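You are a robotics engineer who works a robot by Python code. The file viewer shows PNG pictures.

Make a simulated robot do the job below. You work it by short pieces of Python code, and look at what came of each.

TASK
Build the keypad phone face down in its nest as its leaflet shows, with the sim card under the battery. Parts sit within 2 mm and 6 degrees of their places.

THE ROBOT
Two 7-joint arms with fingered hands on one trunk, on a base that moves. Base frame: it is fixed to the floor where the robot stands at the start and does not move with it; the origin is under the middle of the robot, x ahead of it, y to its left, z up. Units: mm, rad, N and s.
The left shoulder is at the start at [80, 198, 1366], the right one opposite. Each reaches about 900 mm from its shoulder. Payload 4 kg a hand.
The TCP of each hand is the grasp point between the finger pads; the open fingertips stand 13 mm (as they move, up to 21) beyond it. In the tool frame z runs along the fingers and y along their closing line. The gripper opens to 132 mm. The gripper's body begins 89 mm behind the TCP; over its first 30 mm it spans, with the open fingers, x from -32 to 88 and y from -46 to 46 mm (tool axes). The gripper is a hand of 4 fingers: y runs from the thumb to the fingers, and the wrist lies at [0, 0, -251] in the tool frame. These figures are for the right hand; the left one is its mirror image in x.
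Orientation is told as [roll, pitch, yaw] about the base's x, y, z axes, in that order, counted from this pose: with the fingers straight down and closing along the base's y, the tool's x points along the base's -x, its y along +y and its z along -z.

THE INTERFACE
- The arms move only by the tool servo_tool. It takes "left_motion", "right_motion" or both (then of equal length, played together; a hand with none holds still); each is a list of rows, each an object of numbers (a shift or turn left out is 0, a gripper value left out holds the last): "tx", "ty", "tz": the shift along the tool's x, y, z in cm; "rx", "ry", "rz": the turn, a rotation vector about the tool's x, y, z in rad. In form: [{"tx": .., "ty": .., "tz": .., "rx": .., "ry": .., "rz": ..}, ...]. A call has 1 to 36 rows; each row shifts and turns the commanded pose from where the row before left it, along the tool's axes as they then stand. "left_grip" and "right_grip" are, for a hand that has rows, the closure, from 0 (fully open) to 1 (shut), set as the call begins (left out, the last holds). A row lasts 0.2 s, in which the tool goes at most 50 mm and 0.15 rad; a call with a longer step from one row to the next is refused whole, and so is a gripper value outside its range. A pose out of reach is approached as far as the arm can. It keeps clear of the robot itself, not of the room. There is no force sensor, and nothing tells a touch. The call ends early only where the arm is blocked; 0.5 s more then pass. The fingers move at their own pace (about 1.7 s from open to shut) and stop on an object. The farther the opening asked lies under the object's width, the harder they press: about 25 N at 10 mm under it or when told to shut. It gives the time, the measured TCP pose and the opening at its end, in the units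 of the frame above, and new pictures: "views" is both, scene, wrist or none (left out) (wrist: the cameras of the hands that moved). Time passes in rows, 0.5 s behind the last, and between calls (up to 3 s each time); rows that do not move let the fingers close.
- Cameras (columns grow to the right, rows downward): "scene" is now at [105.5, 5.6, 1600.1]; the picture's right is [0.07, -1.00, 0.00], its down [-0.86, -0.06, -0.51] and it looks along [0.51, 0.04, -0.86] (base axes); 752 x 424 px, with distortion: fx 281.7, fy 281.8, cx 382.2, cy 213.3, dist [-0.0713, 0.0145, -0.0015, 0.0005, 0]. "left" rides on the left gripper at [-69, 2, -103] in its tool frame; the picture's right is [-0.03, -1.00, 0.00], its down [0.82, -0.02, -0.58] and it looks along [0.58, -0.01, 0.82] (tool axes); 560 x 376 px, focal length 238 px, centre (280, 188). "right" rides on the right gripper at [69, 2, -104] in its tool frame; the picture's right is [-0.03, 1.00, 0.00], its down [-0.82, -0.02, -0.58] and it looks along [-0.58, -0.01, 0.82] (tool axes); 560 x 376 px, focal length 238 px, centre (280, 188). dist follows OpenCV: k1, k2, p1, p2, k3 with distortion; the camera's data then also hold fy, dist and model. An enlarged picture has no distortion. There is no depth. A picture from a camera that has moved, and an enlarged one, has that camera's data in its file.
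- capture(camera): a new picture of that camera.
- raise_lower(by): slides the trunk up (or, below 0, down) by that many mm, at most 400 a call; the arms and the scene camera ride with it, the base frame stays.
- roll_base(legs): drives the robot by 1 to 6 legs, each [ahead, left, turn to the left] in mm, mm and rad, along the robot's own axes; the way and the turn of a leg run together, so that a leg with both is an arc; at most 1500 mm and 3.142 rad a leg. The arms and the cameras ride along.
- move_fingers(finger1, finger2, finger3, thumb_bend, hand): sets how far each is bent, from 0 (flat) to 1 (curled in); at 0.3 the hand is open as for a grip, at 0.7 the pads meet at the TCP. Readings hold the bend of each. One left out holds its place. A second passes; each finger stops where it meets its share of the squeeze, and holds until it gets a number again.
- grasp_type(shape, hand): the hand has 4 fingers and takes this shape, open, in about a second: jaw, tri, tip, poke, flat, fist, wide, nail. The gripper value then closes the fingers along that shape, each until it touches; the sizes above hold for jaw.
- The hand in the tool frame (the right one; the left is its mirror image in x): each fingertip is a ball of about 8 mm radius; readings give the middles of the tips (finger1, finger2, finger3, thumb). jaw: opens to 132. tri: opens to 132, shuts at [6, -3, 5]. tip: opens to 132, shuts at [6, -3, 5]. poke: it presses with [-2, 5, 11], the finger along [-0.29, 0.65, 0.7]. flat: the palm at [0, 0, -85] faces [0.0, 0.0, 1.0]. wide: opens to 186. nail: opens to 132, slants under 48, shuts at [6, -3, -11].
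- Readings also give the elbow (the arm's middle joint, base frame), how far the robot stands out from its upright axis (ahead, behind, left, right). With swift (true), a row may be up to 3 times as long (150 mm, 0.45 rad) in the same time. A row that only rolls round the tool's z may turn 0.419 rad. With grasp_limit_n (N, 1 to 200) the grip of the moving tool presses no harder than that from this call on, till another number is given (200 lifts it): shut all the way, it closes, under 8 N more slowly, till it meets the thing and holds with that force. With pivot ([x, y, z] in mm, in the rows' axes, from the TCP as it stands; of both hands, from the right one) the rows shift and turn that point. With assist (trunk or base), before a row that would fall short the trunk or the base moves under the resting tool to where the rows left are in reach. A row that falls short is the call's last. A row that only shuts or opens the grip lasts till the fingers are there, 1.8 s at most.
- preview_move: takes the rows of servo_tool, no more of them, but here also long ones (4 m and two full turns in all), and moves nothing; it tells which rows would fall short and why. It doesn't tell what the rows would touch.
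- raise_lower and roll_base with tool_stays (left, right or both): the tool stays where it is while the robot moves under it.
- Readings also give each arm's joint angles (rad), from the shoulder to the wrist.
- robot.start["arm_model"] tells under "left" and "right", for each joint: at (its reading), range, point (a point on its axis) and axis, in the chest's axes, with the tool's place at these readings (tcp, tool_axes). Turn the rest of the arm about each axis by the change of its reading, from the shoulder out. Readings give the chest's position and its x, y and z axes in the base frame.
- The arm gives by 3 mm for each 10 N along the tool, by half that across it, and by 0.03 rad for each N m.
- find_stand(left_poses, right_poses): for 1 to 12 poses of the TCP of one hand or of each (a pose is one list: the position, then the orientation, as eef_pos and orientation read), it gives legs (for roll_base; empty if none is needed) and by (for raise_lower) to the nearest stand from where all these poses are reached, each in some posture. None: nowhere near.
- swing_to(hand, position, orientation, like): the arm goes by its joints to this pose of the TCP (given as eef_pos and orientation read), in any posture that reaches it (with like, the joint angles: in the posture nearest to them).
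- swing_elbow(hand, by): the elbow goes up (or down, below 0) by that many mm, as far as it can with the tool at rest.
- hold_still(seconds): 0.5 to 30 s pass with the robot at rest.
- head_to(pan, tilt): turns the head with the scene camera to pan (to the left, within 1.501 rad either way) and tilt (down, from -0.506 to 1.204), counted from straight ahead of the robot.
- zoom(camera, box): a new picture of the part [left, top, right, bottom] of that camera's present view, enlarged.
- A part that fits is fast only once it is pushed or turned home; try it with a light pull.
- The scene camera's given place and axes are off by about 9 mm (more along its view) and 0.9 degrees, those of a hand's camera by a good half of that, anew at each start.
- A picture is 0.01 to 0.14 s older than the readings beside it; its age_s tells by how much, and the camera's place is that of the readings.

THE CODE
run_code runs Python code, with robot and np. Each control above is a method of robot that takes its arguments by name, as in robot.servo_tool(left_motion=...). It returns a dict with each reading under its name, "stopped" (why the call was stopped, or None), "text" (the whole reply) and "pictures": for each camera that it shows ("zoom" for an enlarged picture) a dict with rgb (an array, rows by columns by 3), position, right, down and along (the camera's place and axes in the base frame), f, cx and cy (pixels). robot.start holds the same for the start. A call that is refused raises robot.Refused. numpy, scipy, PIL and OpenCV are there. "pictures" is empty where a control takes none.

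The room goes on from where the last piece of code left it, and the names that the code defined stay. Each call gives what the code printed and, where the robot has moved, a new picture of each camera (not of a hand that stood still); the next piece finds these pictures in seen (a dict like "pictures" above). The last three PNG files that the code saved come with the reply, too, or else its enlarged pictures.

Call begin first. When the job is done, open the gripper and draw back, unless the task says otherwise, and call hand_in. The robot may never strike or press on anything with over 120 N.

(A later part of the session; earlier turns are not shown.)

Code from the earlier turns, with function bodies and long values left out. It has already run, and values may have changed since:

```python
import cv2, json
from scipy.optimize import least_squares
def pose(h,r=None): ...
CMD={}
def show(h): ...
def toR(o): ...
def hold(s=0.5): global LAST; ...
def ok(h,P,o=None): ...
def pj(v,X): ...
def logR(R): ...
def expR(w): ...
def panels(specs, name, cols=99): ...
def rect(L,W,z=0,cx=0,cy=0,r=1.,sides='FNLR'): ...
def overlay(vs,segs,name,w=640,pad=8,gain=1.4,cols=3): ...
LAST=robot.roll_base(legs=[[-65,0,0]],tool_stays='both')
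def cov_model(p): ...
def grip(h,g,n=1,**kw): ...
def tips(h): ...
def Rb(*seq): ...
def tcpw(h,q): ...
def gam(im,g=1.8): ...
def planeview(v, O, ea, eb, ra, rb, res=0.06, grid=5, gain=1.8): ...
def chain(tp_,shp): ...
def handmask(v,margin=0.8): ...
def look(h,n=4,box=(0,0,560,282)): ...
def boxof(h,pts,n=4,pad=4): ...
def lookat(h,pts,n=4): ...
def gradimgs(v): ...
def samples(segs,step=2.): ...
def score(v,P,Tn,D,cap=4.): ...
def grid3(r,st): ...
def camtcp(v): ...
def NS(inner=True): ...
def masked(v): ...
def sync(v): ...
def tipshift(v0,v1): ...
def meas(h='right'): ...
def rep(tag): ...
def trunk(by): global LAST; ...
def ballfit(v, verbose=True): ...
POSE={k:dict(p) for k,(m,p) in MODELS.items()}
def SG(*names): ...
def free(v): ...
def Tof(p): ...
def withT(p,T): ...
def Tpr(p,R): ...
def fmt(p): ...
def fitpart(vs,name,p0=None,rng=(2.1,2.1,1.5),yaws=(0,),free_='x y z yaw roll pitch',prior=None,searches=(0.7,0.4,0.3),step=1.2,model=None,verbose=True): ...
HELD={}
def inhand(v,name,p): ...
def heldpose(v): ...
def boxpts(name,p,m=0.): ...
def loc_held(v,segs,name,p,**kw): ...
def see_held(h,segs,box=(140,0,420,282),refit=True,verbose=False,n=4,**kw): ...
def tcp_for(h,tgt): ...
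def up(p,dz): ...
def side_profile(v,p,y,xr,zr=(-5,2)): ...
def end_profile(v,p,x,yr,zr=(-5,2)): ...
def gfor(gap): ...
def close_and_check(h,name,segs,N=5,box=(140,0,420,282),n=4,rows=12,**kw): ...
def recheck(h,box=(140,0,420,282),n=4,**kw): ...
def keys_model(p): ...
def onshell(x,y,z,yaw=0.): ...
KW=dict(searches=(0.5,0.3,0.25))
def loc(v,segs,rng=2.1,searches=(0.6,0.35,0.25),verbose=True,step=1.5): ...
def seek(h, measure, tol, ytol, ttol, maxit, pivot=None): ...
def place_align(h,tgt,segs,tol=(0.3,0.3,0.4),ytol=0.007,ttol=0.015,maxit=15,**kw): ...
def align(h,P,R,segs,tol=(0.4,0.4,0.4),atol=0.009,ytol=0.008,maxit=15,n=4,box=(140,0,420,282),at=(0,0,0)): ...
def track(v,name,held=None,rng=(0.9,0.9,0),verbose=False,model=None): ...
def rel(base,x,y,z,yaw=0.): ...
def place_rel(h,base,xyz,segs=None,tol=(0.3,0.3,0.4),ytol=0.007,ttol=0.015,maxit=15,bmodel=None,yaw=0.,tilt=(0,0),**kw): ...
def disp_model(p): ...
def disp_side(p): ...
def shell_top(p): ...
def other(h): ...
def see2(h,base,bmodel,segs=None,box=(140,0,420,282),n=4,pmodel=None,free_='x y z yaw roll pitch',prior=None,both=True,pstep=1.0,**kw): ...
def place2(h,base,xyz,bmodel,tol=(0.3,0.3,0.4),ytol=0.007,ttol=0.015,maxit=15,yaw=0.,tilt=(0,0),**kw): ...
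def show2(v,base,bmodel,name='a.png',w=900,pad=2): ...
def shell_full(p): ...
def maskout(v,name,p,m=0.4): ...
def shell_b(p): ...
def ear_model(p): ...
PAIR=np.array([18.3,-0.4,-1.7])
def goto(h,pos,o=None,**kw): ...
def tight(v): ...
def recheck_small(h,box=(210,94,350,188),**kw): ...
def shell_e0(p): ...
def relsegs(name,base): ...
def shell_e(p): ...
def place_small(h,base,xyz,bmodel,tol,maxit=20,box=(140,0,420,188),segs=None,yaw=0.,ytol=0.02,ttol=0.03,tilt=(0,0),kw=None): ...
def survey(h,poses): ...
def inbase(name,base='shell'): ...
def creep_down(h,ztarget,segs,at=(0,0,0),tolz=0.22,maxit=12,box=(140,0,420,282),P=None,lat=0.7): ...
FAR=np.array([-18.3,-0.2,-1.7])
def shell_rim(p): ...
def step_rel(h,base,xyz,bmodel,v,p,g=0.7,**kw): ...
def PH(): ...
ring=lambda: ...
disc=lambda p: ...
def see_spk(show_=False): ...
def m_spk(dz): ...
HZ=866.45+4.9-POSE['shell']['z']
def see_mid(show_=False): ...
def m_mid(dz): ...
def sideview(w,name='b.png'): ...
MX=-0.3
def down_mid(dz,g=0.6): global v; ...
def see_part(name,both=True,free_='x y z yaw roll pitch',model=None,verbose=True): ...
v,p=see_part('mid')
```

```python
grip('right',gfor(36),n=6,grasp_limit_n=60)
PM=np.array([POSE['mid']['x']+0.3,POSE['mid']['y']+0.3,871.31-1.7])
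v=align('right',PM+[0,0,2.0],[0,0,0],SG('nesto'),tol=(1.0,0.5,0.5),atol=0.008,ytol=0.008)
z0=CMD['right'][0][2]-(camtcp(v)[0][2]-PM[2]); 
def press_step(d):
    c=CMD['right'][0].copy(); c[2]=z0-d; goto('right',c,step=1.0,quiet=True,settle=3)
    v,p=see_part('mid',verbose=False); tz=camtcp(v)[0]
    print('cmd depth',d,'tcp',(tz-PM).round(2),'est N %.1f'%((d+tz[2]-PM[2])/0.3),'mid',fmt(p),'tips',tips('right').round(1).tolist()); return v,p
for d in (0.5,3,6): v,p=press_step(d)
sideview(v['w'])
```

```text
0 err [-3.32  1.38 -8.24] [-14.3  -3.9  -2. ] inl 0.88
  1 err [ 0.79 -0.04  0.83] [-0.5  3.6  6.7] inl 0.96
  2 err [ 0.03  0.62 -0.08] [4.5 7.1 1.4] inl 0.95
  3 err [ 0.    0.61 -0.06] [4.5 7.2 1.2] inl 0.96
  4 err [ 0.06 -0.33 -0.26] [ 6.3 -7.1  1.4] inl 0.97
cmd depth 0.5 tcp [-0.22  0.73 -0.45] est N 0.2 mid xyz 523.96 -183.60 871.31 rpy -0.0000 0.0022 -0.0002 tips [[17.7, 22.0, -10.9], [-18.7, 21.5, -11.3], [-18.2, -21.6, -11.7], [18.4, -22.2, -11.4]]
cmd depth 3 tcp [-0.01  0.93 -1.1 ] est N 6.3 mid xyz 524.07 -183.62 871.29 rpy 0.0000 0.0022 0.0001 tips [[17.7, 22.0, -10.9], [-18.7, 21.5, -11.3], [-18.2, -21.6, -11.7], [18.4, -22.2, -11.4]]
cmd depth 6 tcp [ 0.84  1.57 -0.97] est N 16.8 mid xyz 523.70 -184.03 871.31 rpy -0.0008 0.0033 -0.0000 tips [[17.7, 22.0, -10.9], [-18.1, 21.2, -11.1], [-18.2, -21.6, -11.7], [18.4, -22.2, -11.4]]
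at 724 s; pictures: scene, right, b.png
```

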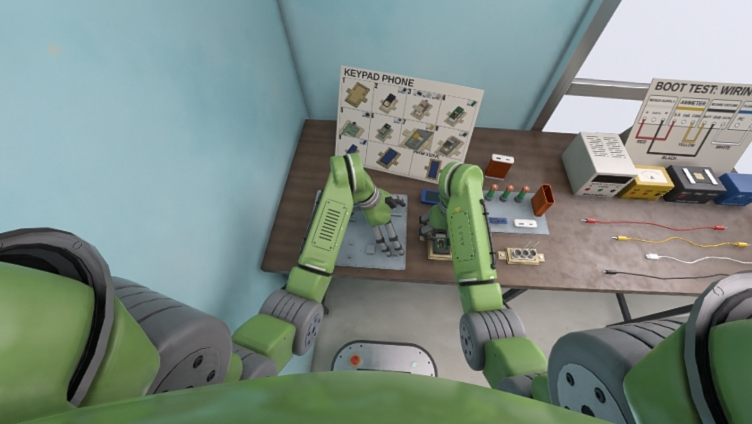

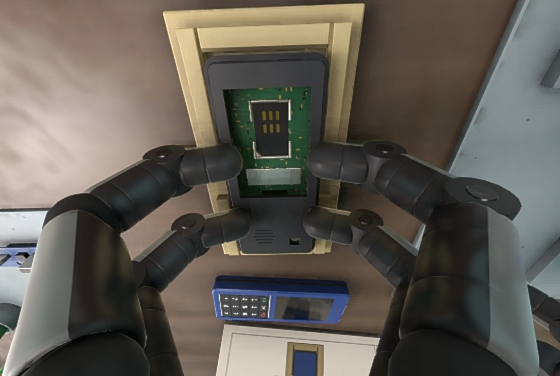

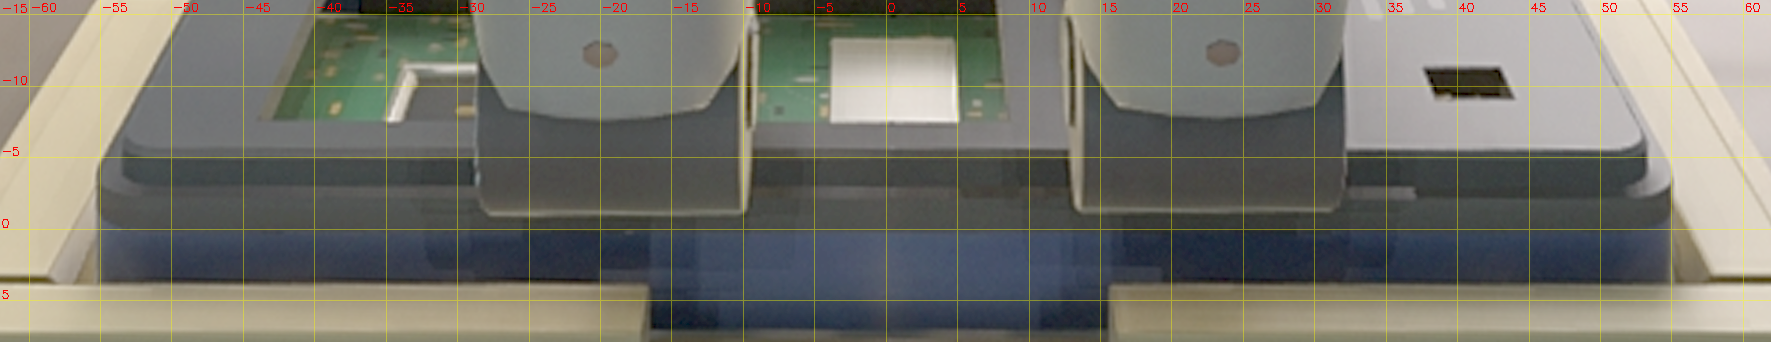

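```python
c=CMD['right'][0].copy(); c[2]=z0+4; goto('right',c,step=1.5,quiet=True,settle=3)
grip('right',gfor(55),n=6,grasp_limit_n=6); hold(0.5)
v,p=see_part('mid'); POSE['mid']=p
PG=np.array([p['x']+3,p['y']+0.1,871.31-3.9-1.7])
v=align('right',PG+[0,0,7],[0,0,0],SG('nesto'),tol=(1.5,0.8,1.0))
v=align('right',PG,[0,0,0],SG('nesto'),tol=(1.2,0.35,0.3),atol=0.008,ytol=0.006)
grip('right',1.0,n=10,grasp_limit_n=6); hold(0.6); show('right')
v,p=see_part('mid'); POSE['mid']=p; inhand(v,'mid',p)
v,p=see_mid(); db0=v['db']
goto('right',CMD['right'][0]+[0,0,2.0],step=0.7,quiet=True,settle=3)
v,p=see_mid(); print(fmt(p),v['slip']); sideview(v['w'])
```

```text
{'x': 523.69, 'y': -184.07, 'z': 871.38, 'yaw': -0.0001, 'roll': 0.001, 'pitch': 0.0025} n 555 med 0.015 inl 0.88
  0 err [ 1.7  -2.03 -0.78] [ 3.6 -2.7  1. ] inl 0.89
  1 err [-0.06  0.75 -0.29] [ 2.8 -4.1  1.1] inl 0.90
  0 err [-0.06  0.75 -7.29] [ 2.8 -4.1  1.1] inl 0.90
  1 err [0.1  0.2  0.06] [3.  6.1 1.1] inl 0.96
right [ 527.7 -184.   865.9] [-0.004 -0.005 -0.002] w 40.0 | read-cmd [-0.1 -1.5  1.7] [-0.007 -0.    -0.009]
{'x': 523.71, 'y': -184.14, 'z': 871.37, 'yaw': -0.0022, 'roll': -0.0017, 'pitch': 0.0028} n 442 med 0.012 inl 0.93
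  in hand [ 2.81  0.03 -5.82] [ 1.4  7.8 -1.4]
     board shift [-0.159 -0.006  0.002]
     board shift [ 0.192 -0.295  0.   ]
xyz 523.53 -184.20 872.37 rpy 0.0058 0.0033 -0.0009 (array([-0.002, -0.047, -0.007]), array([-0.001, -0.001,  0.   ]))
at 736 s; pictures: scene, right, b.png
```

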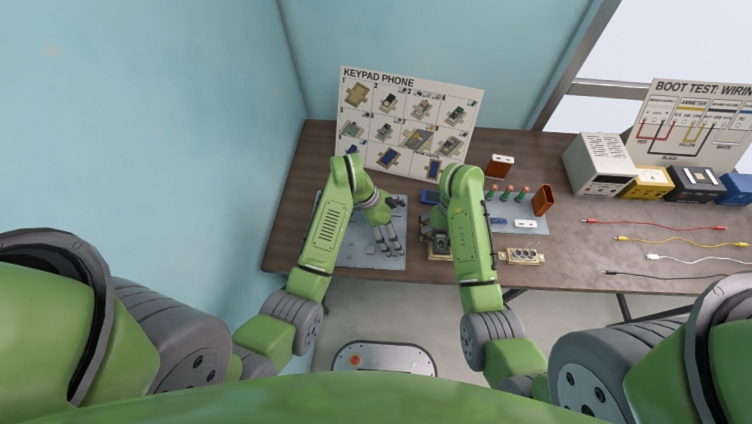

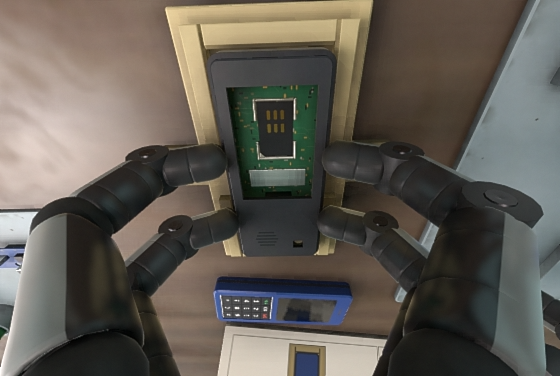

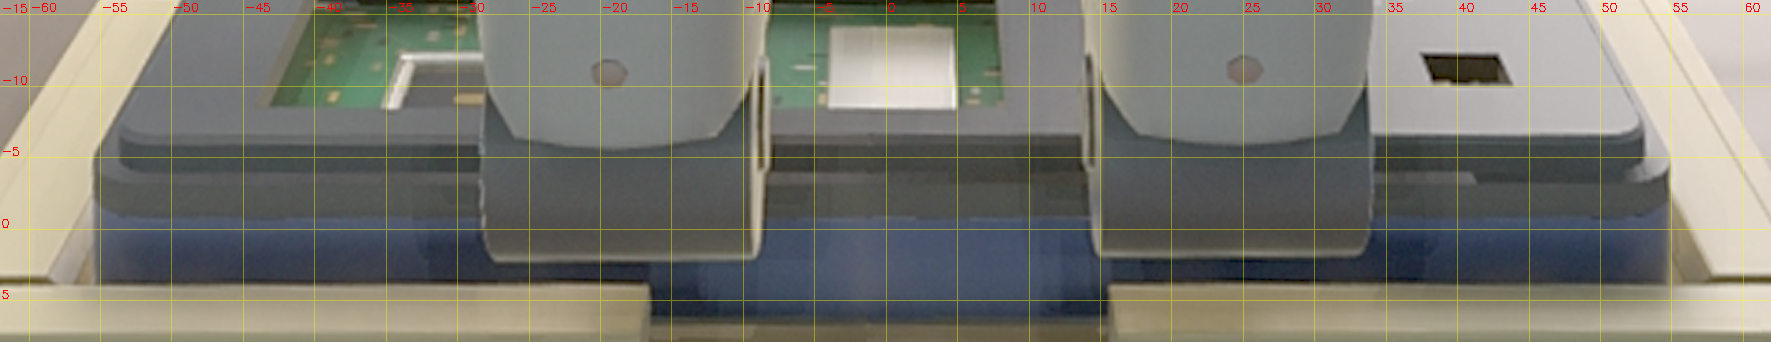

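```python
goto('right',CMD['right'][0]+[0,-0.2,-1.6],step=0.6,quiet=True,settle=3)
v,p=see_mid(); print(fmt(p),v['slip'])
if p['z']>871.75:
    goto('right',CMD['right'][0]+[0,0,-(p['z']-871.3)],step=0.6,quiet=True,settle=3); v,p=see_mid(); print(fmt(p),v['slip'])
POSE['mid']=dict(p); HELD.pop('right',None)
grip('right',gfor(55),n=6); hold(0.6)
goto('right',CMD['right'][0]+[0,0,25],step=4,quiet=True,settle=3)
v,p=see_part('mid'); POSE['mid']=p; sideview(v['w'])
inner=lambda b: rect(b['Ls'],b['Ws'],b['hs'],b['xs'])+rect(b['Lh'],b['Wh'],b['hh'],b['xh'],sides='FN',r=2)+[[(b['xh']+sx*6,sy*b['Wh']/2,b['hh']),(b['xh']+sx*13,sy*b['Wh']/2,b['hh'])] for sy in (1,-1) for sx in (1,-1)]
q=fitpart([v,v['w']],'board',rng=(0.6,0.6,0),free_='x y yaw',model=inner,**KW); POSE['board']=q
POSE['shell'].update(x=p['x']+0.3,y=p['y'],yaw=p['yaw'])
panels([dict(v=v,c=(q['x']-20,q['y']),z=q['z']+1.4,size=(66,52),res=0.05,grid=5,gain=1.3)],'a.png'); VH=v
```

```text
board shift [-0.249 -0.072  0.   ]
xyz 523.40 -184.10 871.83 rpy 0.0067 0.0059 -0.0008 (array([ 0.005, -0.019, -0.01 ]), array([-0.   ,  0.002, -0.   ]))
     board shift [-0.331 -0.057  0.   ]
xyz 523.36 -184.09 871.77 rpy 0.0063 0.0056 -0.0008 (array([-0.002, -0.002,  0.001]), array([-0., -0.,  0.]))
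{'x': 523.31, 'y': -184.05, 'z': 871.32, 'yaw': -0.0002, 'roll': -0.0012, 'pitch': 0.0043} n 546 med 0.022 inl 0.84
{'x': 523.29, 'y': -183.56, 'yaw': 0.0026} n 158 med 0.079 inl 0.65
at 742 s; pictures: scene, right, b.png, a.png
```

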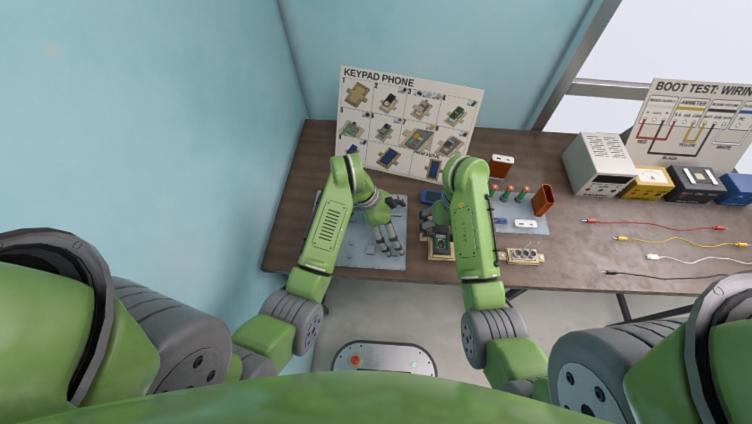

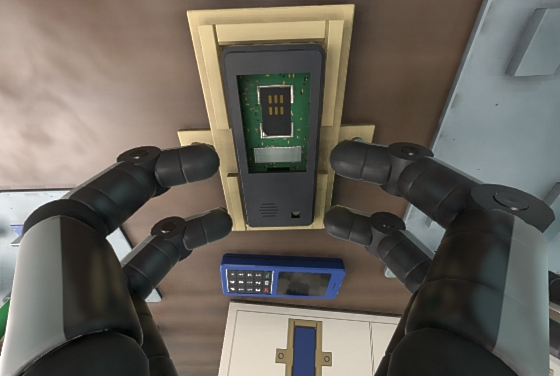

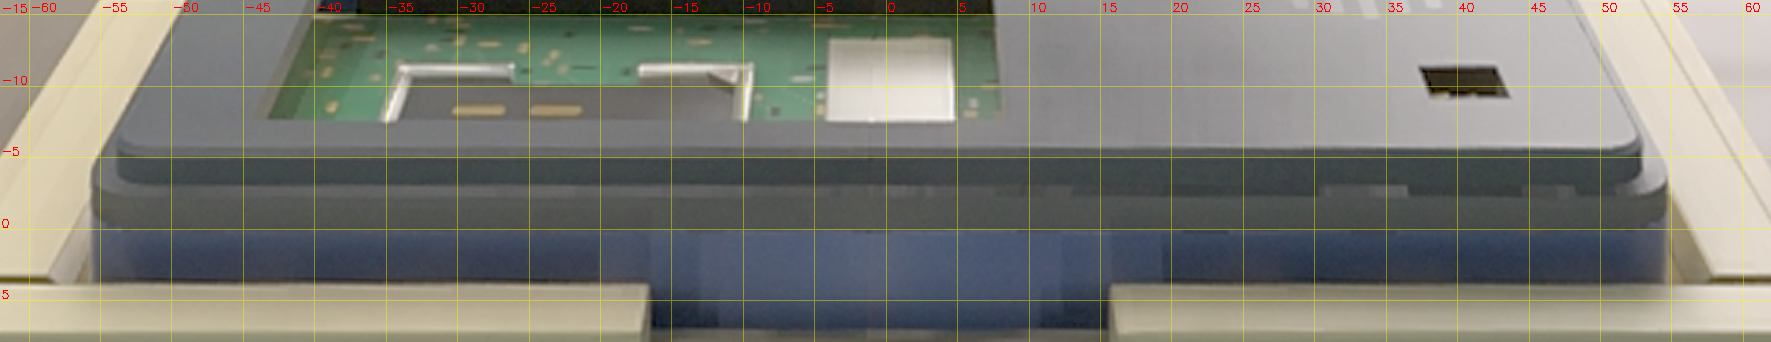

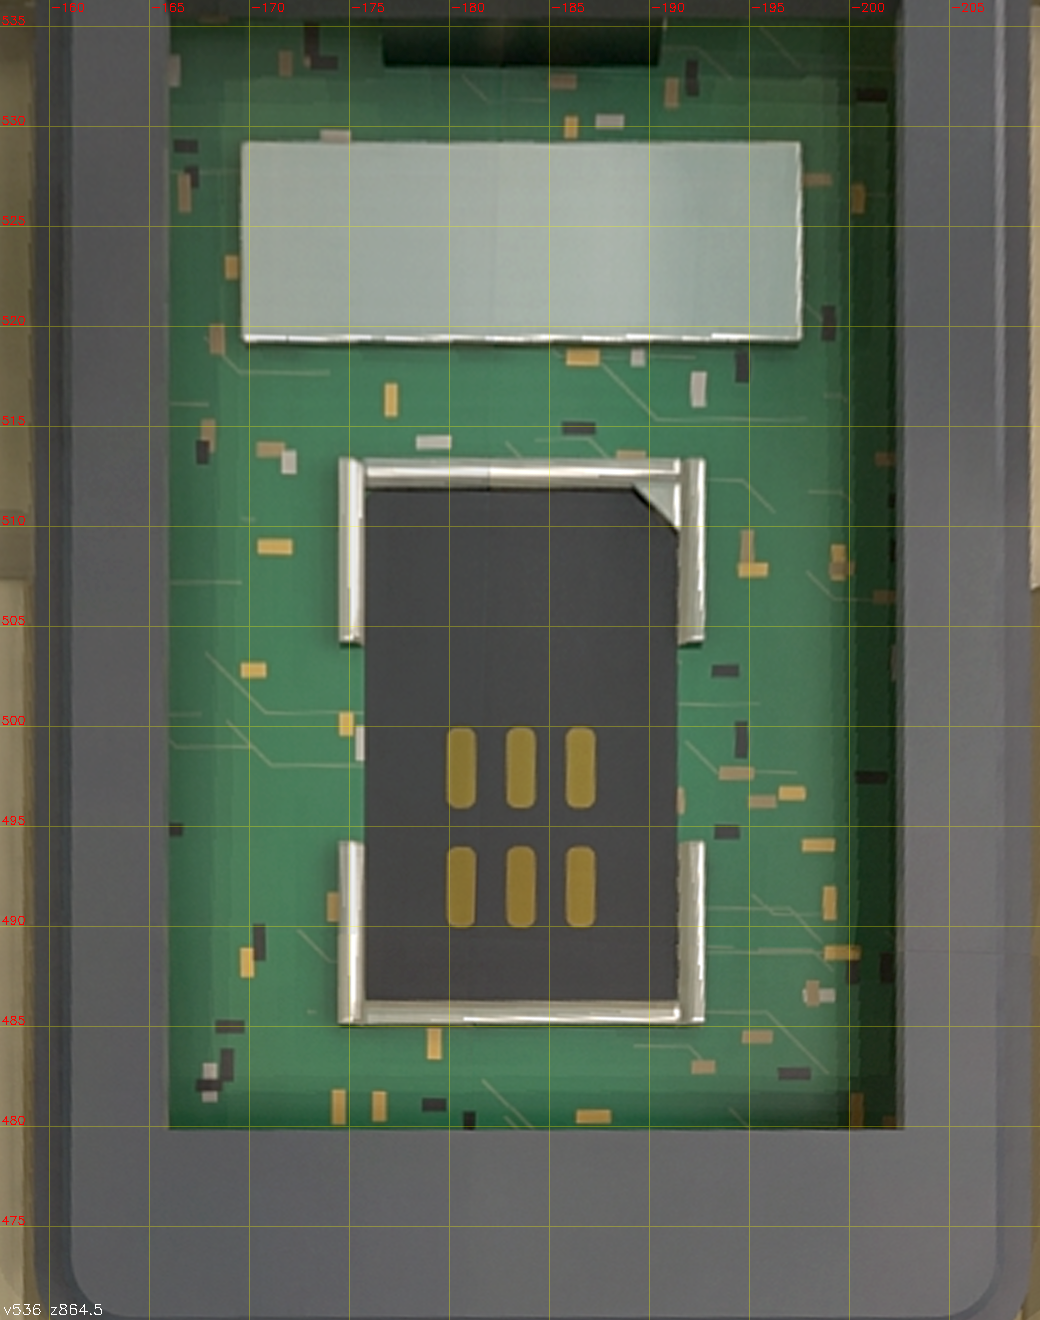

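```python
goto('left',[560,60,945],Rb(('z',1.57),('x',-0.2)),quiet=True)
goto('left',[600,195,975],Rb(('z',1.57)),quiet=True)
goto('right',[520,-150,925],[0,0,np.pi/2],quiet=True)
grip('right',gfor(25+6),n=5,grasp_limit_n=5)
YS=np.pi/2+POSE['sim']['yaw']; RS=toR([0,0,YS])
PS=np.array([POSE['sim']['x'],POSE['sim']['y']+2.0,853.25]); TS=PS-RS@np.array(FAR); print(TS, ok('right',TS,RS))
goto('right',[490,20,915],RS,quiet=True)
print(ok('right',TS,RS))
goto('right',TS+[0,0,40],RS,quiet=True); hold(); show('right')
v=look('right',4,(140,0,420,282)); loc(v,SG('sim','bat'),rng=3.0)
overlay([v],SG('sim','bat'),'a.png',w=1100,pad=25)
```

```text
[457.429 111.713 851.55 ] True
True
NOT OK [457.429 111.713 891.55 ] [[ 0.019 -1.     0.   ]
 [-1.    -0.019  0.   ]
 [ 0.     0.    -1.   ]] right hand would fall short: row 3 (row 3: the arm would meet the other arm; short by 15.0 mm and 0.0 rad; the last pose is in reach with the trunk moved by 50.0 mm; with assist the robot looks for a place from which the rows are in reach)
right fingertips at the last pose, as now bent (base frame): [[437.0, 92.0, 904.0], [438.0, 128.0, 904.0], [477.0, 129.0, 904.0], [477.0, 92.0, 903.0]]
Traceback (most recent call last):
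  File "code115", line 9, in <module>
    goto('right',TS+[0,0,40],RS,quiet=True); hold(); show('right')
    ~~~~^^^^^^^^^^^^^^^^^^^^^^^^^^^^^^^^^^^
  File "code69", line 8, in goto
    return _goto(h,pos,o,**kw)
  File "code30", line 6, in goto
    if not ok(h,pos,Rb): raise RuntimeError('not in reach')
                         ^^^^^^^^^^^^^^^^^^^^^^^^^^^^^^^^^^
RuntimeError: not in reach
at 753 s; pictures: scene, right, left
```

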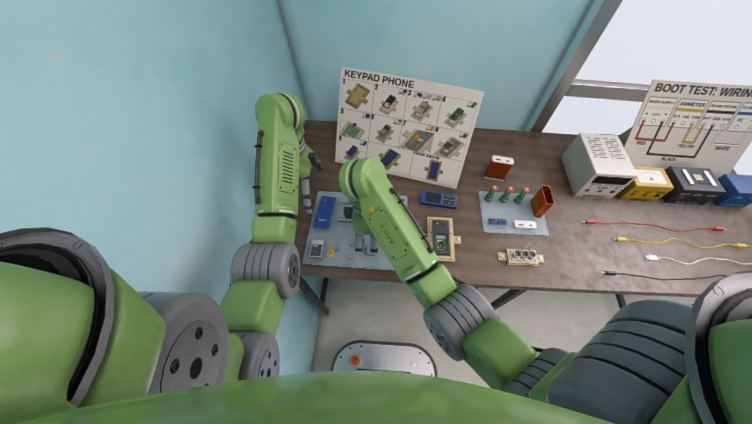

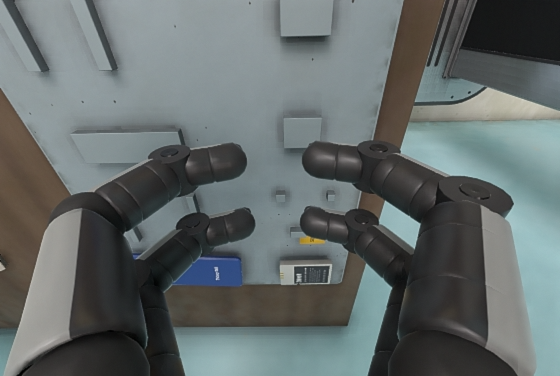

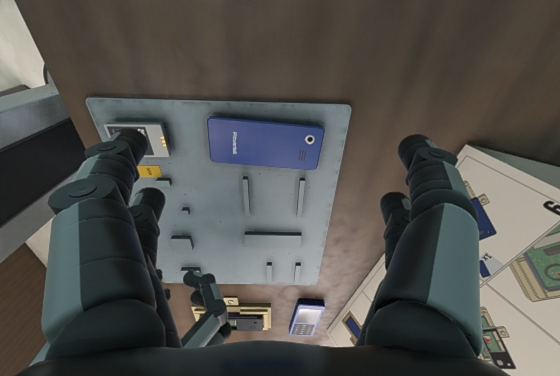

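```python
print({k:LAST[k] for k in LAST if 'elbow' in k or 'stand' in k or 'out' in k or 'chest' in k or 'joint' in k})
print(ok('left',[600,220,1010],Rb(('z',0.6))))
```

```text
{'left_joint angles': [0.086, -0.009, 0.981, 1.005, 2.079, 2.599, -1.152], 'left_elbow': [298.7, 168.6, 1138.7], 'right_joint angles': [-0.649, -0.093, 0.855, 1.126, 2.215, 2.416, -0.284], 'right_elbow': [243.9, -166.1, 1107.7], "right joints allow a turn about the tool's z of": [3.491, -2.967], 'stands out': [616.0, 275.0, 331.0, 292.0], 'chest position': [67.9, -44.7, 1371.1], 'chest axes': [[1.0, 0.0069, -0.0021], [-0.0069, 1.0, -0.0004], [0.0021, 0.0005, 1.0]]}
True
at 753 s; pictures: scene
```

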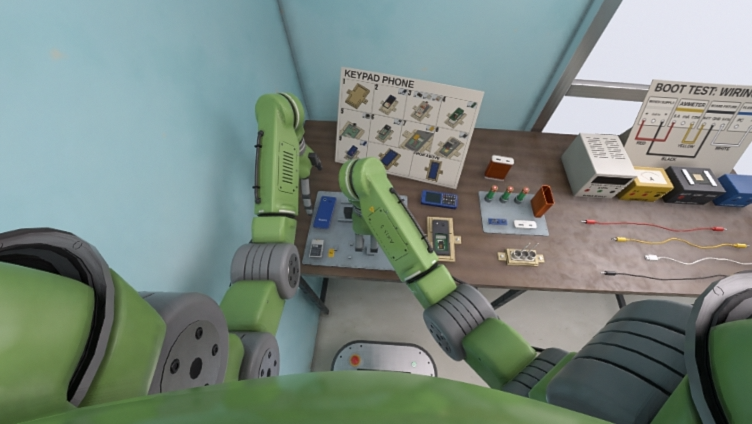

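```python
def so(): print('elbows',LAST['left_elbow'],LAST['right_elbow'],'out',LAST['stands out'],'chest',LAST['chest position'])
goto('left',[600,198,1035],Rb(('z',1.57)),quiet=True); so()
goto('left',[600,198,1095],Rb(('z',1.57)),quiet=True); so()
print(ok('right',TS+[0,0,30],RS))
goto('right',TS+[0,0,30],RS,quiet=True); hold(); show('right'); so()
v=look('right',4,(140,0,420,282)); loc(v,SG('sim','bat'),rng=3.0)
overlay([v],SG('sim','bat'),'a.png',w=1100,pad=25)
```

```text
elbows [299.9, 169.8, 1188.9] [246.0, -164.8, 1112.8] out [616.0, 275.0, 334.0, 292.0] chest [68.1, -42.9, 1387.3]
elbows [305.4, 168.1, 1237.9] [244.8, -165.3, 1102.9] out [616.0, 275.0, 332.0, 292.0] chest [68.0, -43.0, 1387.6]
True
right [455.8 110.7 882. ] [-0.002  0.003  1.59 ] w 22.7 | read-cmd [-1.6 -1.   0.5] [-0.003 -0.002 -0.   ]
elbows [305.4, 171.0, 1236.4] [252.4, -120.4, 1100.2] out [617.0, 275.0, 333.0, 292.0] chest [68.2, -43.0, 1382.9]
right 538 TCP [456.53 110.94 881.8 ] [-0.0029, 0.0035, 1.5891] vs cmd [-0.9  -0.77  0.25] n 162 med 0.069 inl 0.78 drot [-0.4 -0.4  0.2]
at 759 s; pictures: scene, right, left, a.png
```

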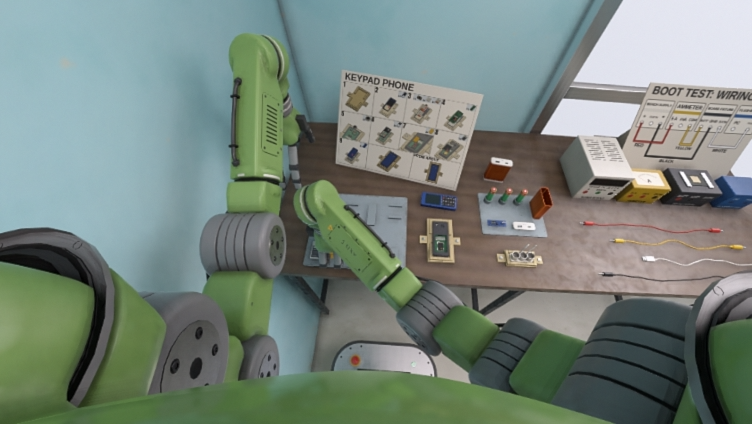

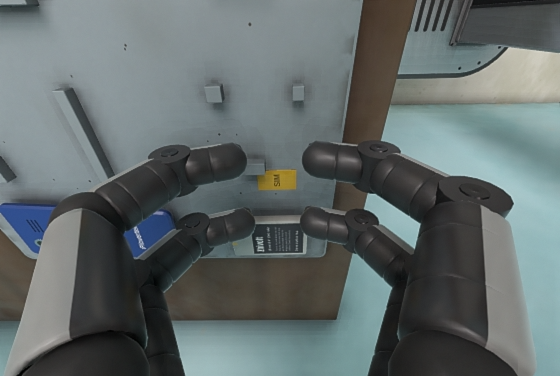

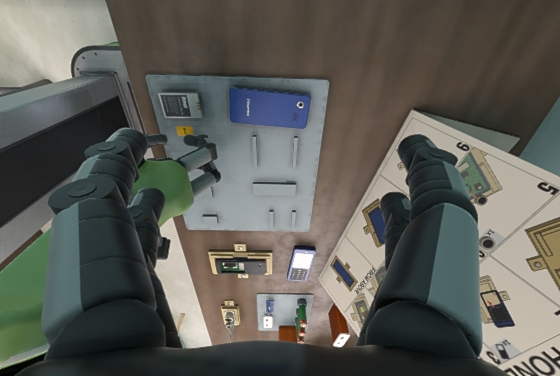

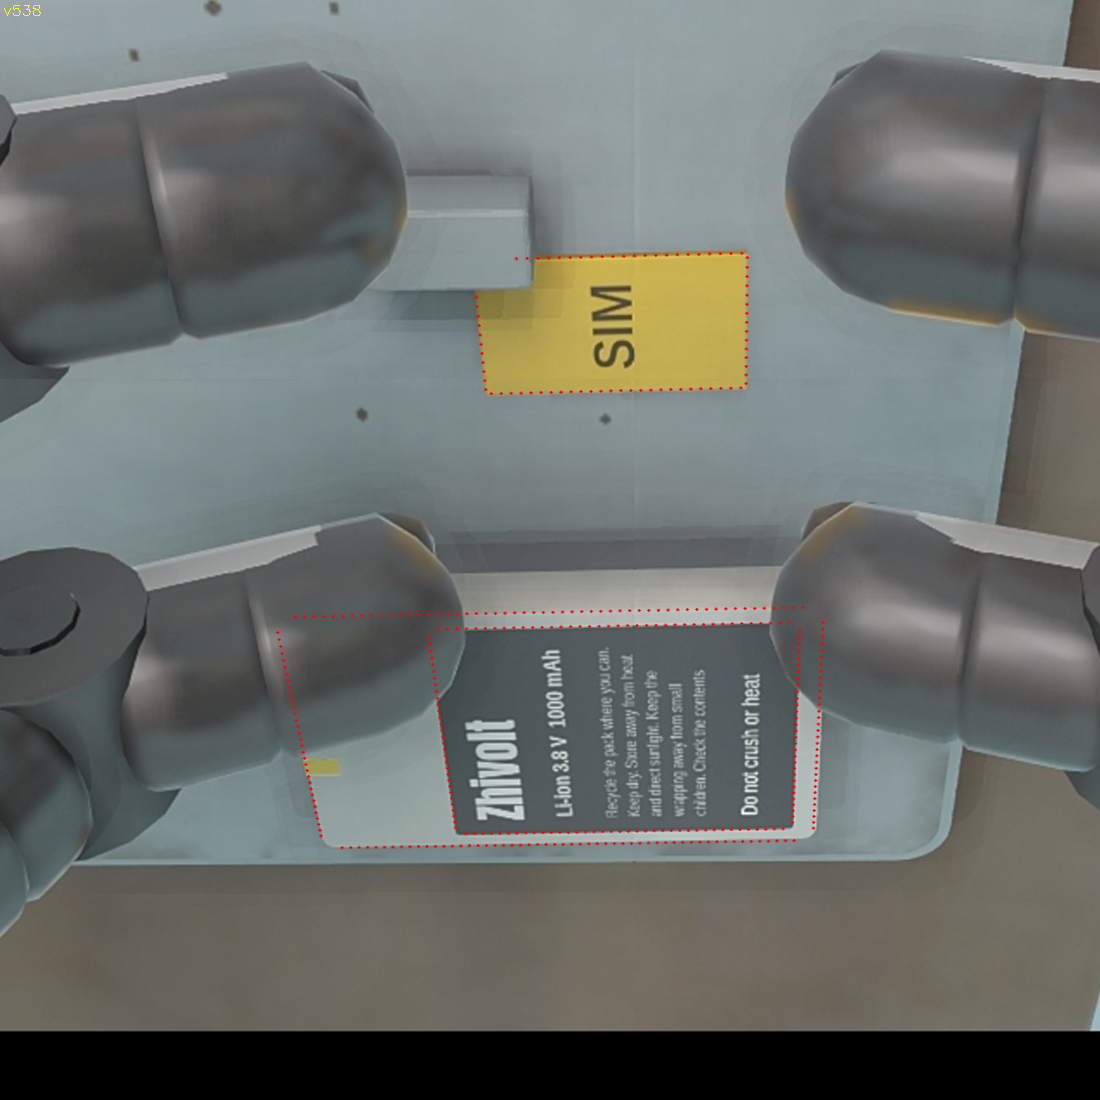

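```python
free(v)
panels([dict(v=v,c=(465,120),z=860.25,size=(40,30),res=0.05,grid=2,gain=1.2)],'b.png')
RS=expR(np.array([-0.006,0,0]))@toR([0,0,YS])   # the pair that grips stands a little lower
print((RS@FAR).round(2),(RS@PAIR).round(2))
SS=SG('sim','bat')
goto('right',CMD['right'][0]+[0.9,0.8,-18],RS,step=5,quiet=True,settle=3)
v=align('right',PS+[0,0,11],RS,SS,tol=(0.7,0.7,1.0),at=FAR)
goto('right',CMD['right'][0]+[0,0,-7],step=2,quiet=True,settle=3)
v=align('right',PS+[0,0,4],RS,SS,tol=(0.6,0.6,0.7),at=FAR)
overlay([v],SG('sim'),'a.png',w=1000,pad=22)
```

```text
[-0.15 18.31  1.59] [  0.75 -18.28   1.81]
  0 err [-0.72  0.28 -1.45] [-3.2  3.6  1.5] inl 0.73
  1 err [ 0.93 -0.32 -0.13] [7.2 2.5 1.3] inl 0.75
  2 err [-0.33 -0.01  0.33] [0.1 1.2 1.1] inl 0.75
  0 err [-0.05 -0.51 -0.06] [-0.1  1.1 -0.1] inl 0.69
at 763 s; pictures: scene, right, b.png, a.png
```

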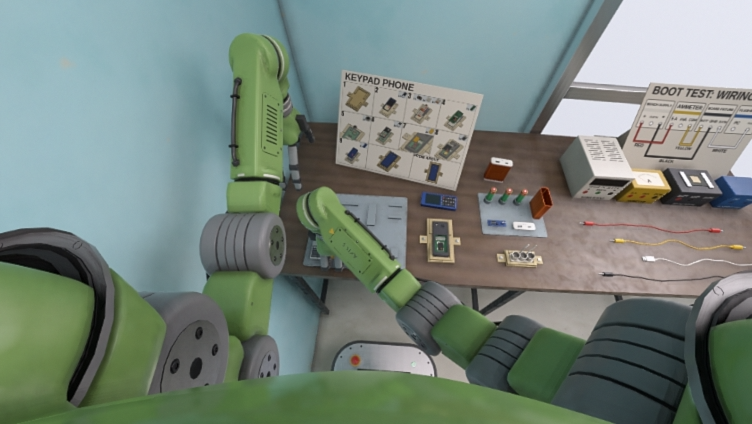

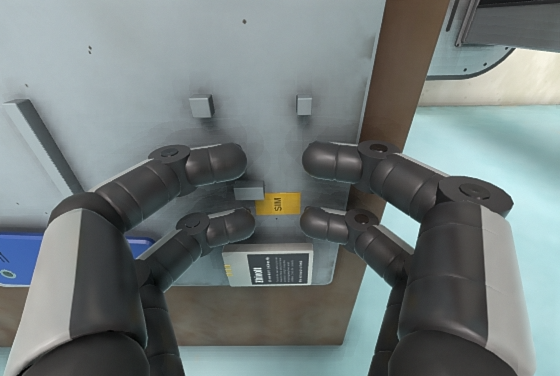

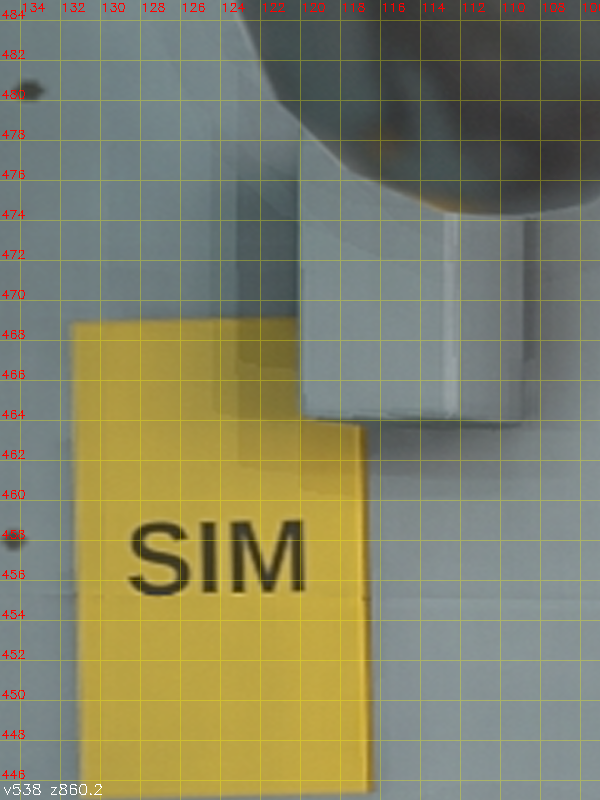

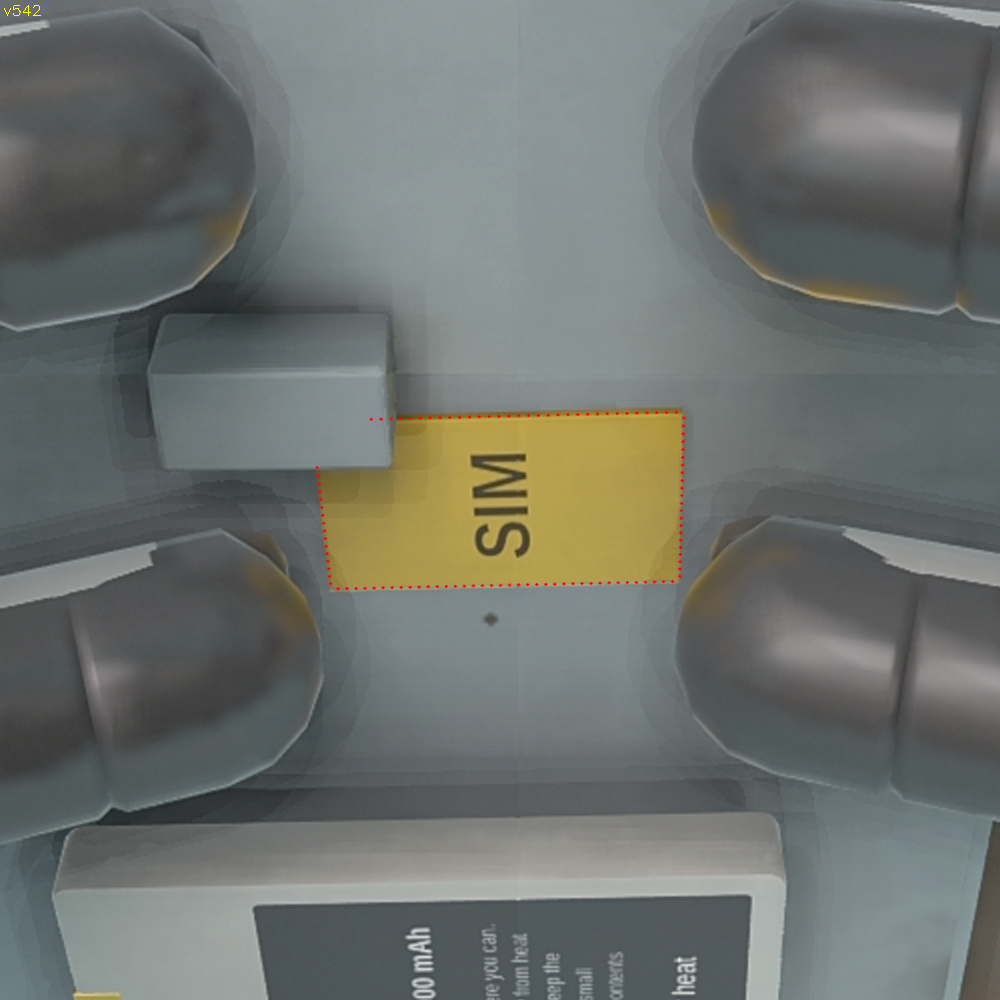

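```python
PS[1]=POSE['sim']['y']+1.6
def tipmeas():
    v=look('right',4,(140,94,420,282)); p,Rm=loc(v,SS,verbose=False); free(v); pt=p+Rm@np.array(FAR)
    c=CMD['right'][0]+CMD['right'][1]@np.array(FAR)
    print('nail-PS',(pt-PS).round(2),'cmd-PS',(c-PS).round(2),'rot',(logR(Rm@RS.T)*1e3).round(1),'inl %.2f'%v['inl'],'read',(pose('right')[0]-CMD['right'][0]).round(1)); return v,pt-PS
v,e=tipmeas()
for dz in (2.0,1.0,1.0,1.0):
    goto('right',CMD['right'][0]+[-0.4*e[0],-0.4*e[1],-dz],step=1.0,quiet=True,settle=3); v,e=tipmeas()
overlay([v],SG('sim'),'a.png',w=1000,pad=12)
```

```text
nail-PS [0.05 0.99 4.01] cmd-PS [0.68 1.36 3.49] rot [ 0.  -1.1 -0. ] inl 0.66 read [-1.5 -1.6  1.6]
nail-PS [-0.03  0.77  2.36] cmd-PS [0.66 0.96 1.49] rot [ 0.6  0.5 -0.5] inl 0.62 read [-0.7 -0.9  1.9]
nail-PS [-0.05  0.63  1.14] cmd-PS [0.67 0.66 0.49] rot [-0.  -0.8 -1.3] inl 0.68 read [-1.9 -0.1  1.9]
nail-PS [ 1.03  0.15 -0.38] cmd-PS [ 0.69  0.4  -0.51] rot [ 0.4  0.4 -1.8] inl 0.63 read [ 0.8 -0.1 -0.7]
nail-PS [-0.08  0.4  -1.03] cmd-PS [ 0.28  0.35 -1.51] rot [-0.7  0.7 -2. ] inl 0.55 read [-0.5 -0.4  0.7]
at 768 s; pictures: scene, right, a.png
```

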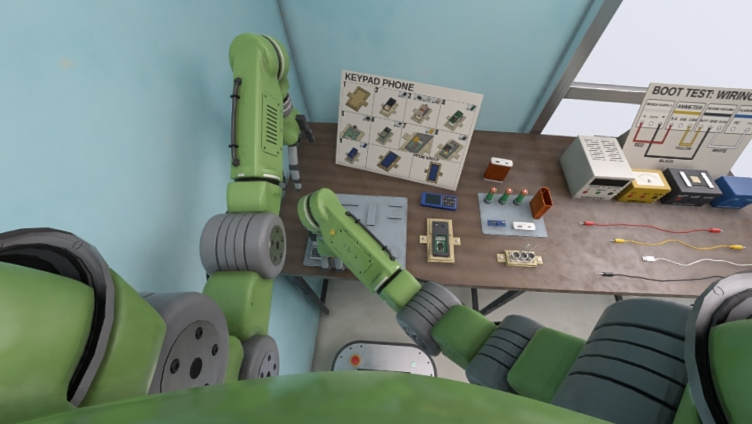

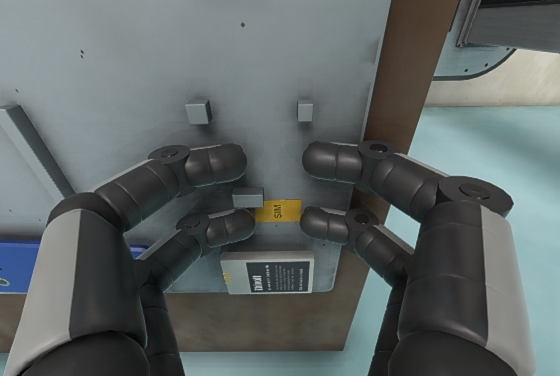

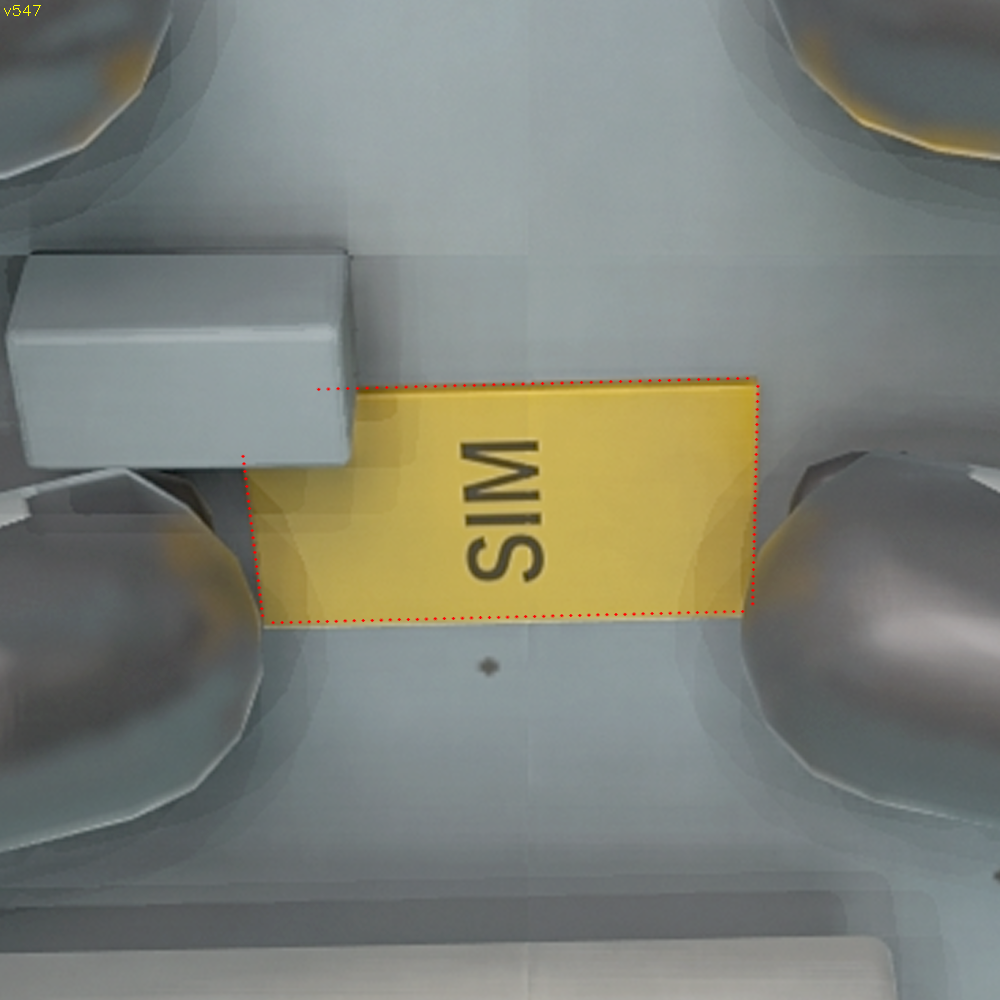

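```python
def track(v0,v1,zp=856.):
    g0=cv2.cvtColor(v0['img'],cv2.COLOR_RGB2GRAY); g1=cv2.cvtColor(v1['img'],cv2.COLOR_RGB2GRAY)
    m=cv2.erode((v0['mask']>0).astype(np.uint8)*255,np.ones((41,41),np.uint8))
    a=cv2.goodFeaturesToTrack(g0,200,0.02,12,mask=m,blockSize=7); b,st,_=cv2.calcOpticalFlowPyrLK(g0,g1,a,None,winSize=(25,25),maxLevel=2); a=a[st[:,0]>0,0]; b=b[st[:,0]>0,0]
    f,cx,cy=v0['K'][0],*v0['K'][-2:]; d=np.c_[(a[:,0]-cx)/f,(a[:,1]-cy)/f,np.ones(len(a))]@v0['R'].T; X=v0['t']+d*((zp-v0['t'][2])/d[:,2])[:,None]
    def r(x): return np.r_[(pj(dict(K=v1['K'],t=v0['t']+x[:3],R=expR(x[3:]*0.01)@v0['R']),X)-b).ravel(),x[3:]*0.5]
    s=least_squares(r,np.zeros(6),loss='cauchy',f_scale=0.4); v1['t']=v0['t']+s.x[:3]; v1['R']=expR(s.x[3:]*0.01)@v0['R']
    return len(a),np.median(np.abs(s.fun))
print(v['K'])
BX=(140,0,420,282)
vr=look('right',4,BX); loc(vr,SS); ref=camtcp(vr); refp=ref[0]+ref[1]@np.array(FAR); refc=CMD['right'][0].copy()
def trk():
    u=look('right',4,BX); n=track(vr,u); p,Rm=camtcp(u); free(u)
    print('moved',(p+Rm@np.array(FAR)-refp).round(2),'rot',(logR(Rm@ref[1].T)*1e3).round(1),'cmd',(CMD['right'][0]-refc).round(2),n); return u
for dz in (0.7,0.7):
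    goto('right',CMD['right'][0]+[0,0,-dz],step=1.0,quiet=True,settle=3); u=trk()
```

```text
[951.4 559.5 375.5]
right 548 TCP [457.31 111.7  850.65] [0.0009, 0.0066, 1.5881] vs cmd [-0.44  0.05  0.52] n 131 med 0.064 inl 0.55 drot [0.3 0.  0.1]
moved [ 0.07 -0.07 -0.16] rot [-0.1 -0.2 -0.3] cmd [ 0.   0.  -0.7] (60, np.float64(0.032319642406491766))
moved [-0.19 -0.05  0.09] rot [1.7 0.1 0.4] cmd [ 0.   0.  -1.4] (60, np.float64(0.055698463980206725))
at 770 s; pictures: scene, 3461_zoom.png, 3462_zoom.png, 3463_zoom.png
```

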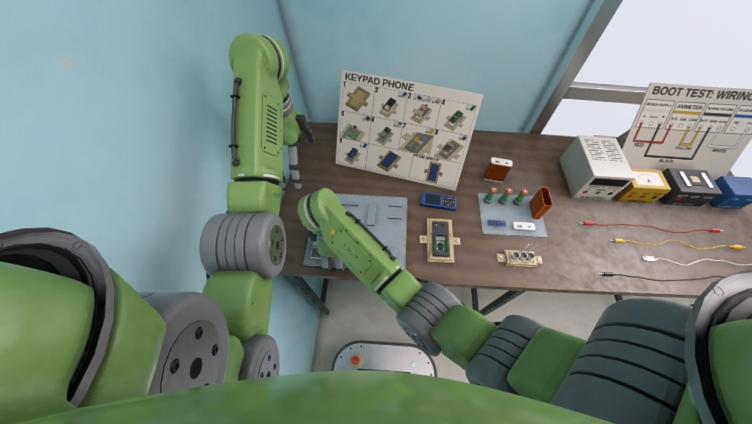

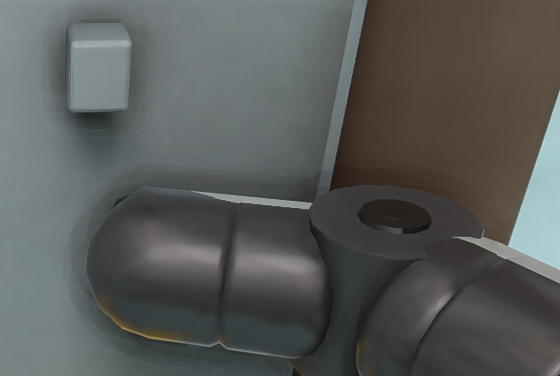

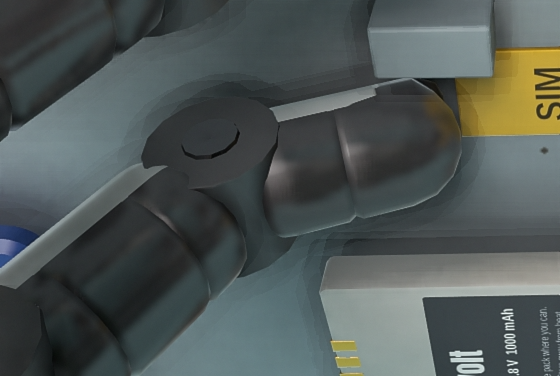

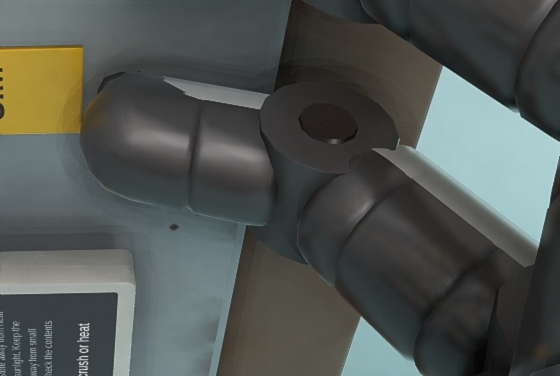

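```python
grip('right',1.0,n=10,grasp_limit_n=5); hold(0.6); show('right'); print(tips('right'))
u=trk(); overlay([u],SG('sim'),'a.png',w=1000,pad=12)
```

```text
right [457.  111.3 850.4] [0.001 0.006 1.589] w 6.7 | read-cmd [-0.7 -0.4  1.7] [-0.001 -0.004 -0.004]
[[ 17.9   4.8 -11.1]
 [-18.4  18.2 -11.2]
 [-17.9 -16.8 -10.7]
 [ 19.   -8.7 -10.4]]
moved [-0.2  -0.06 -0.45] rot [0.1 0.5 0.2] cmd [ 0.   0.  -1.4] (60, np.float64(0.08175118544954785))
at 774 s; pictures: scene, right, a.png
```

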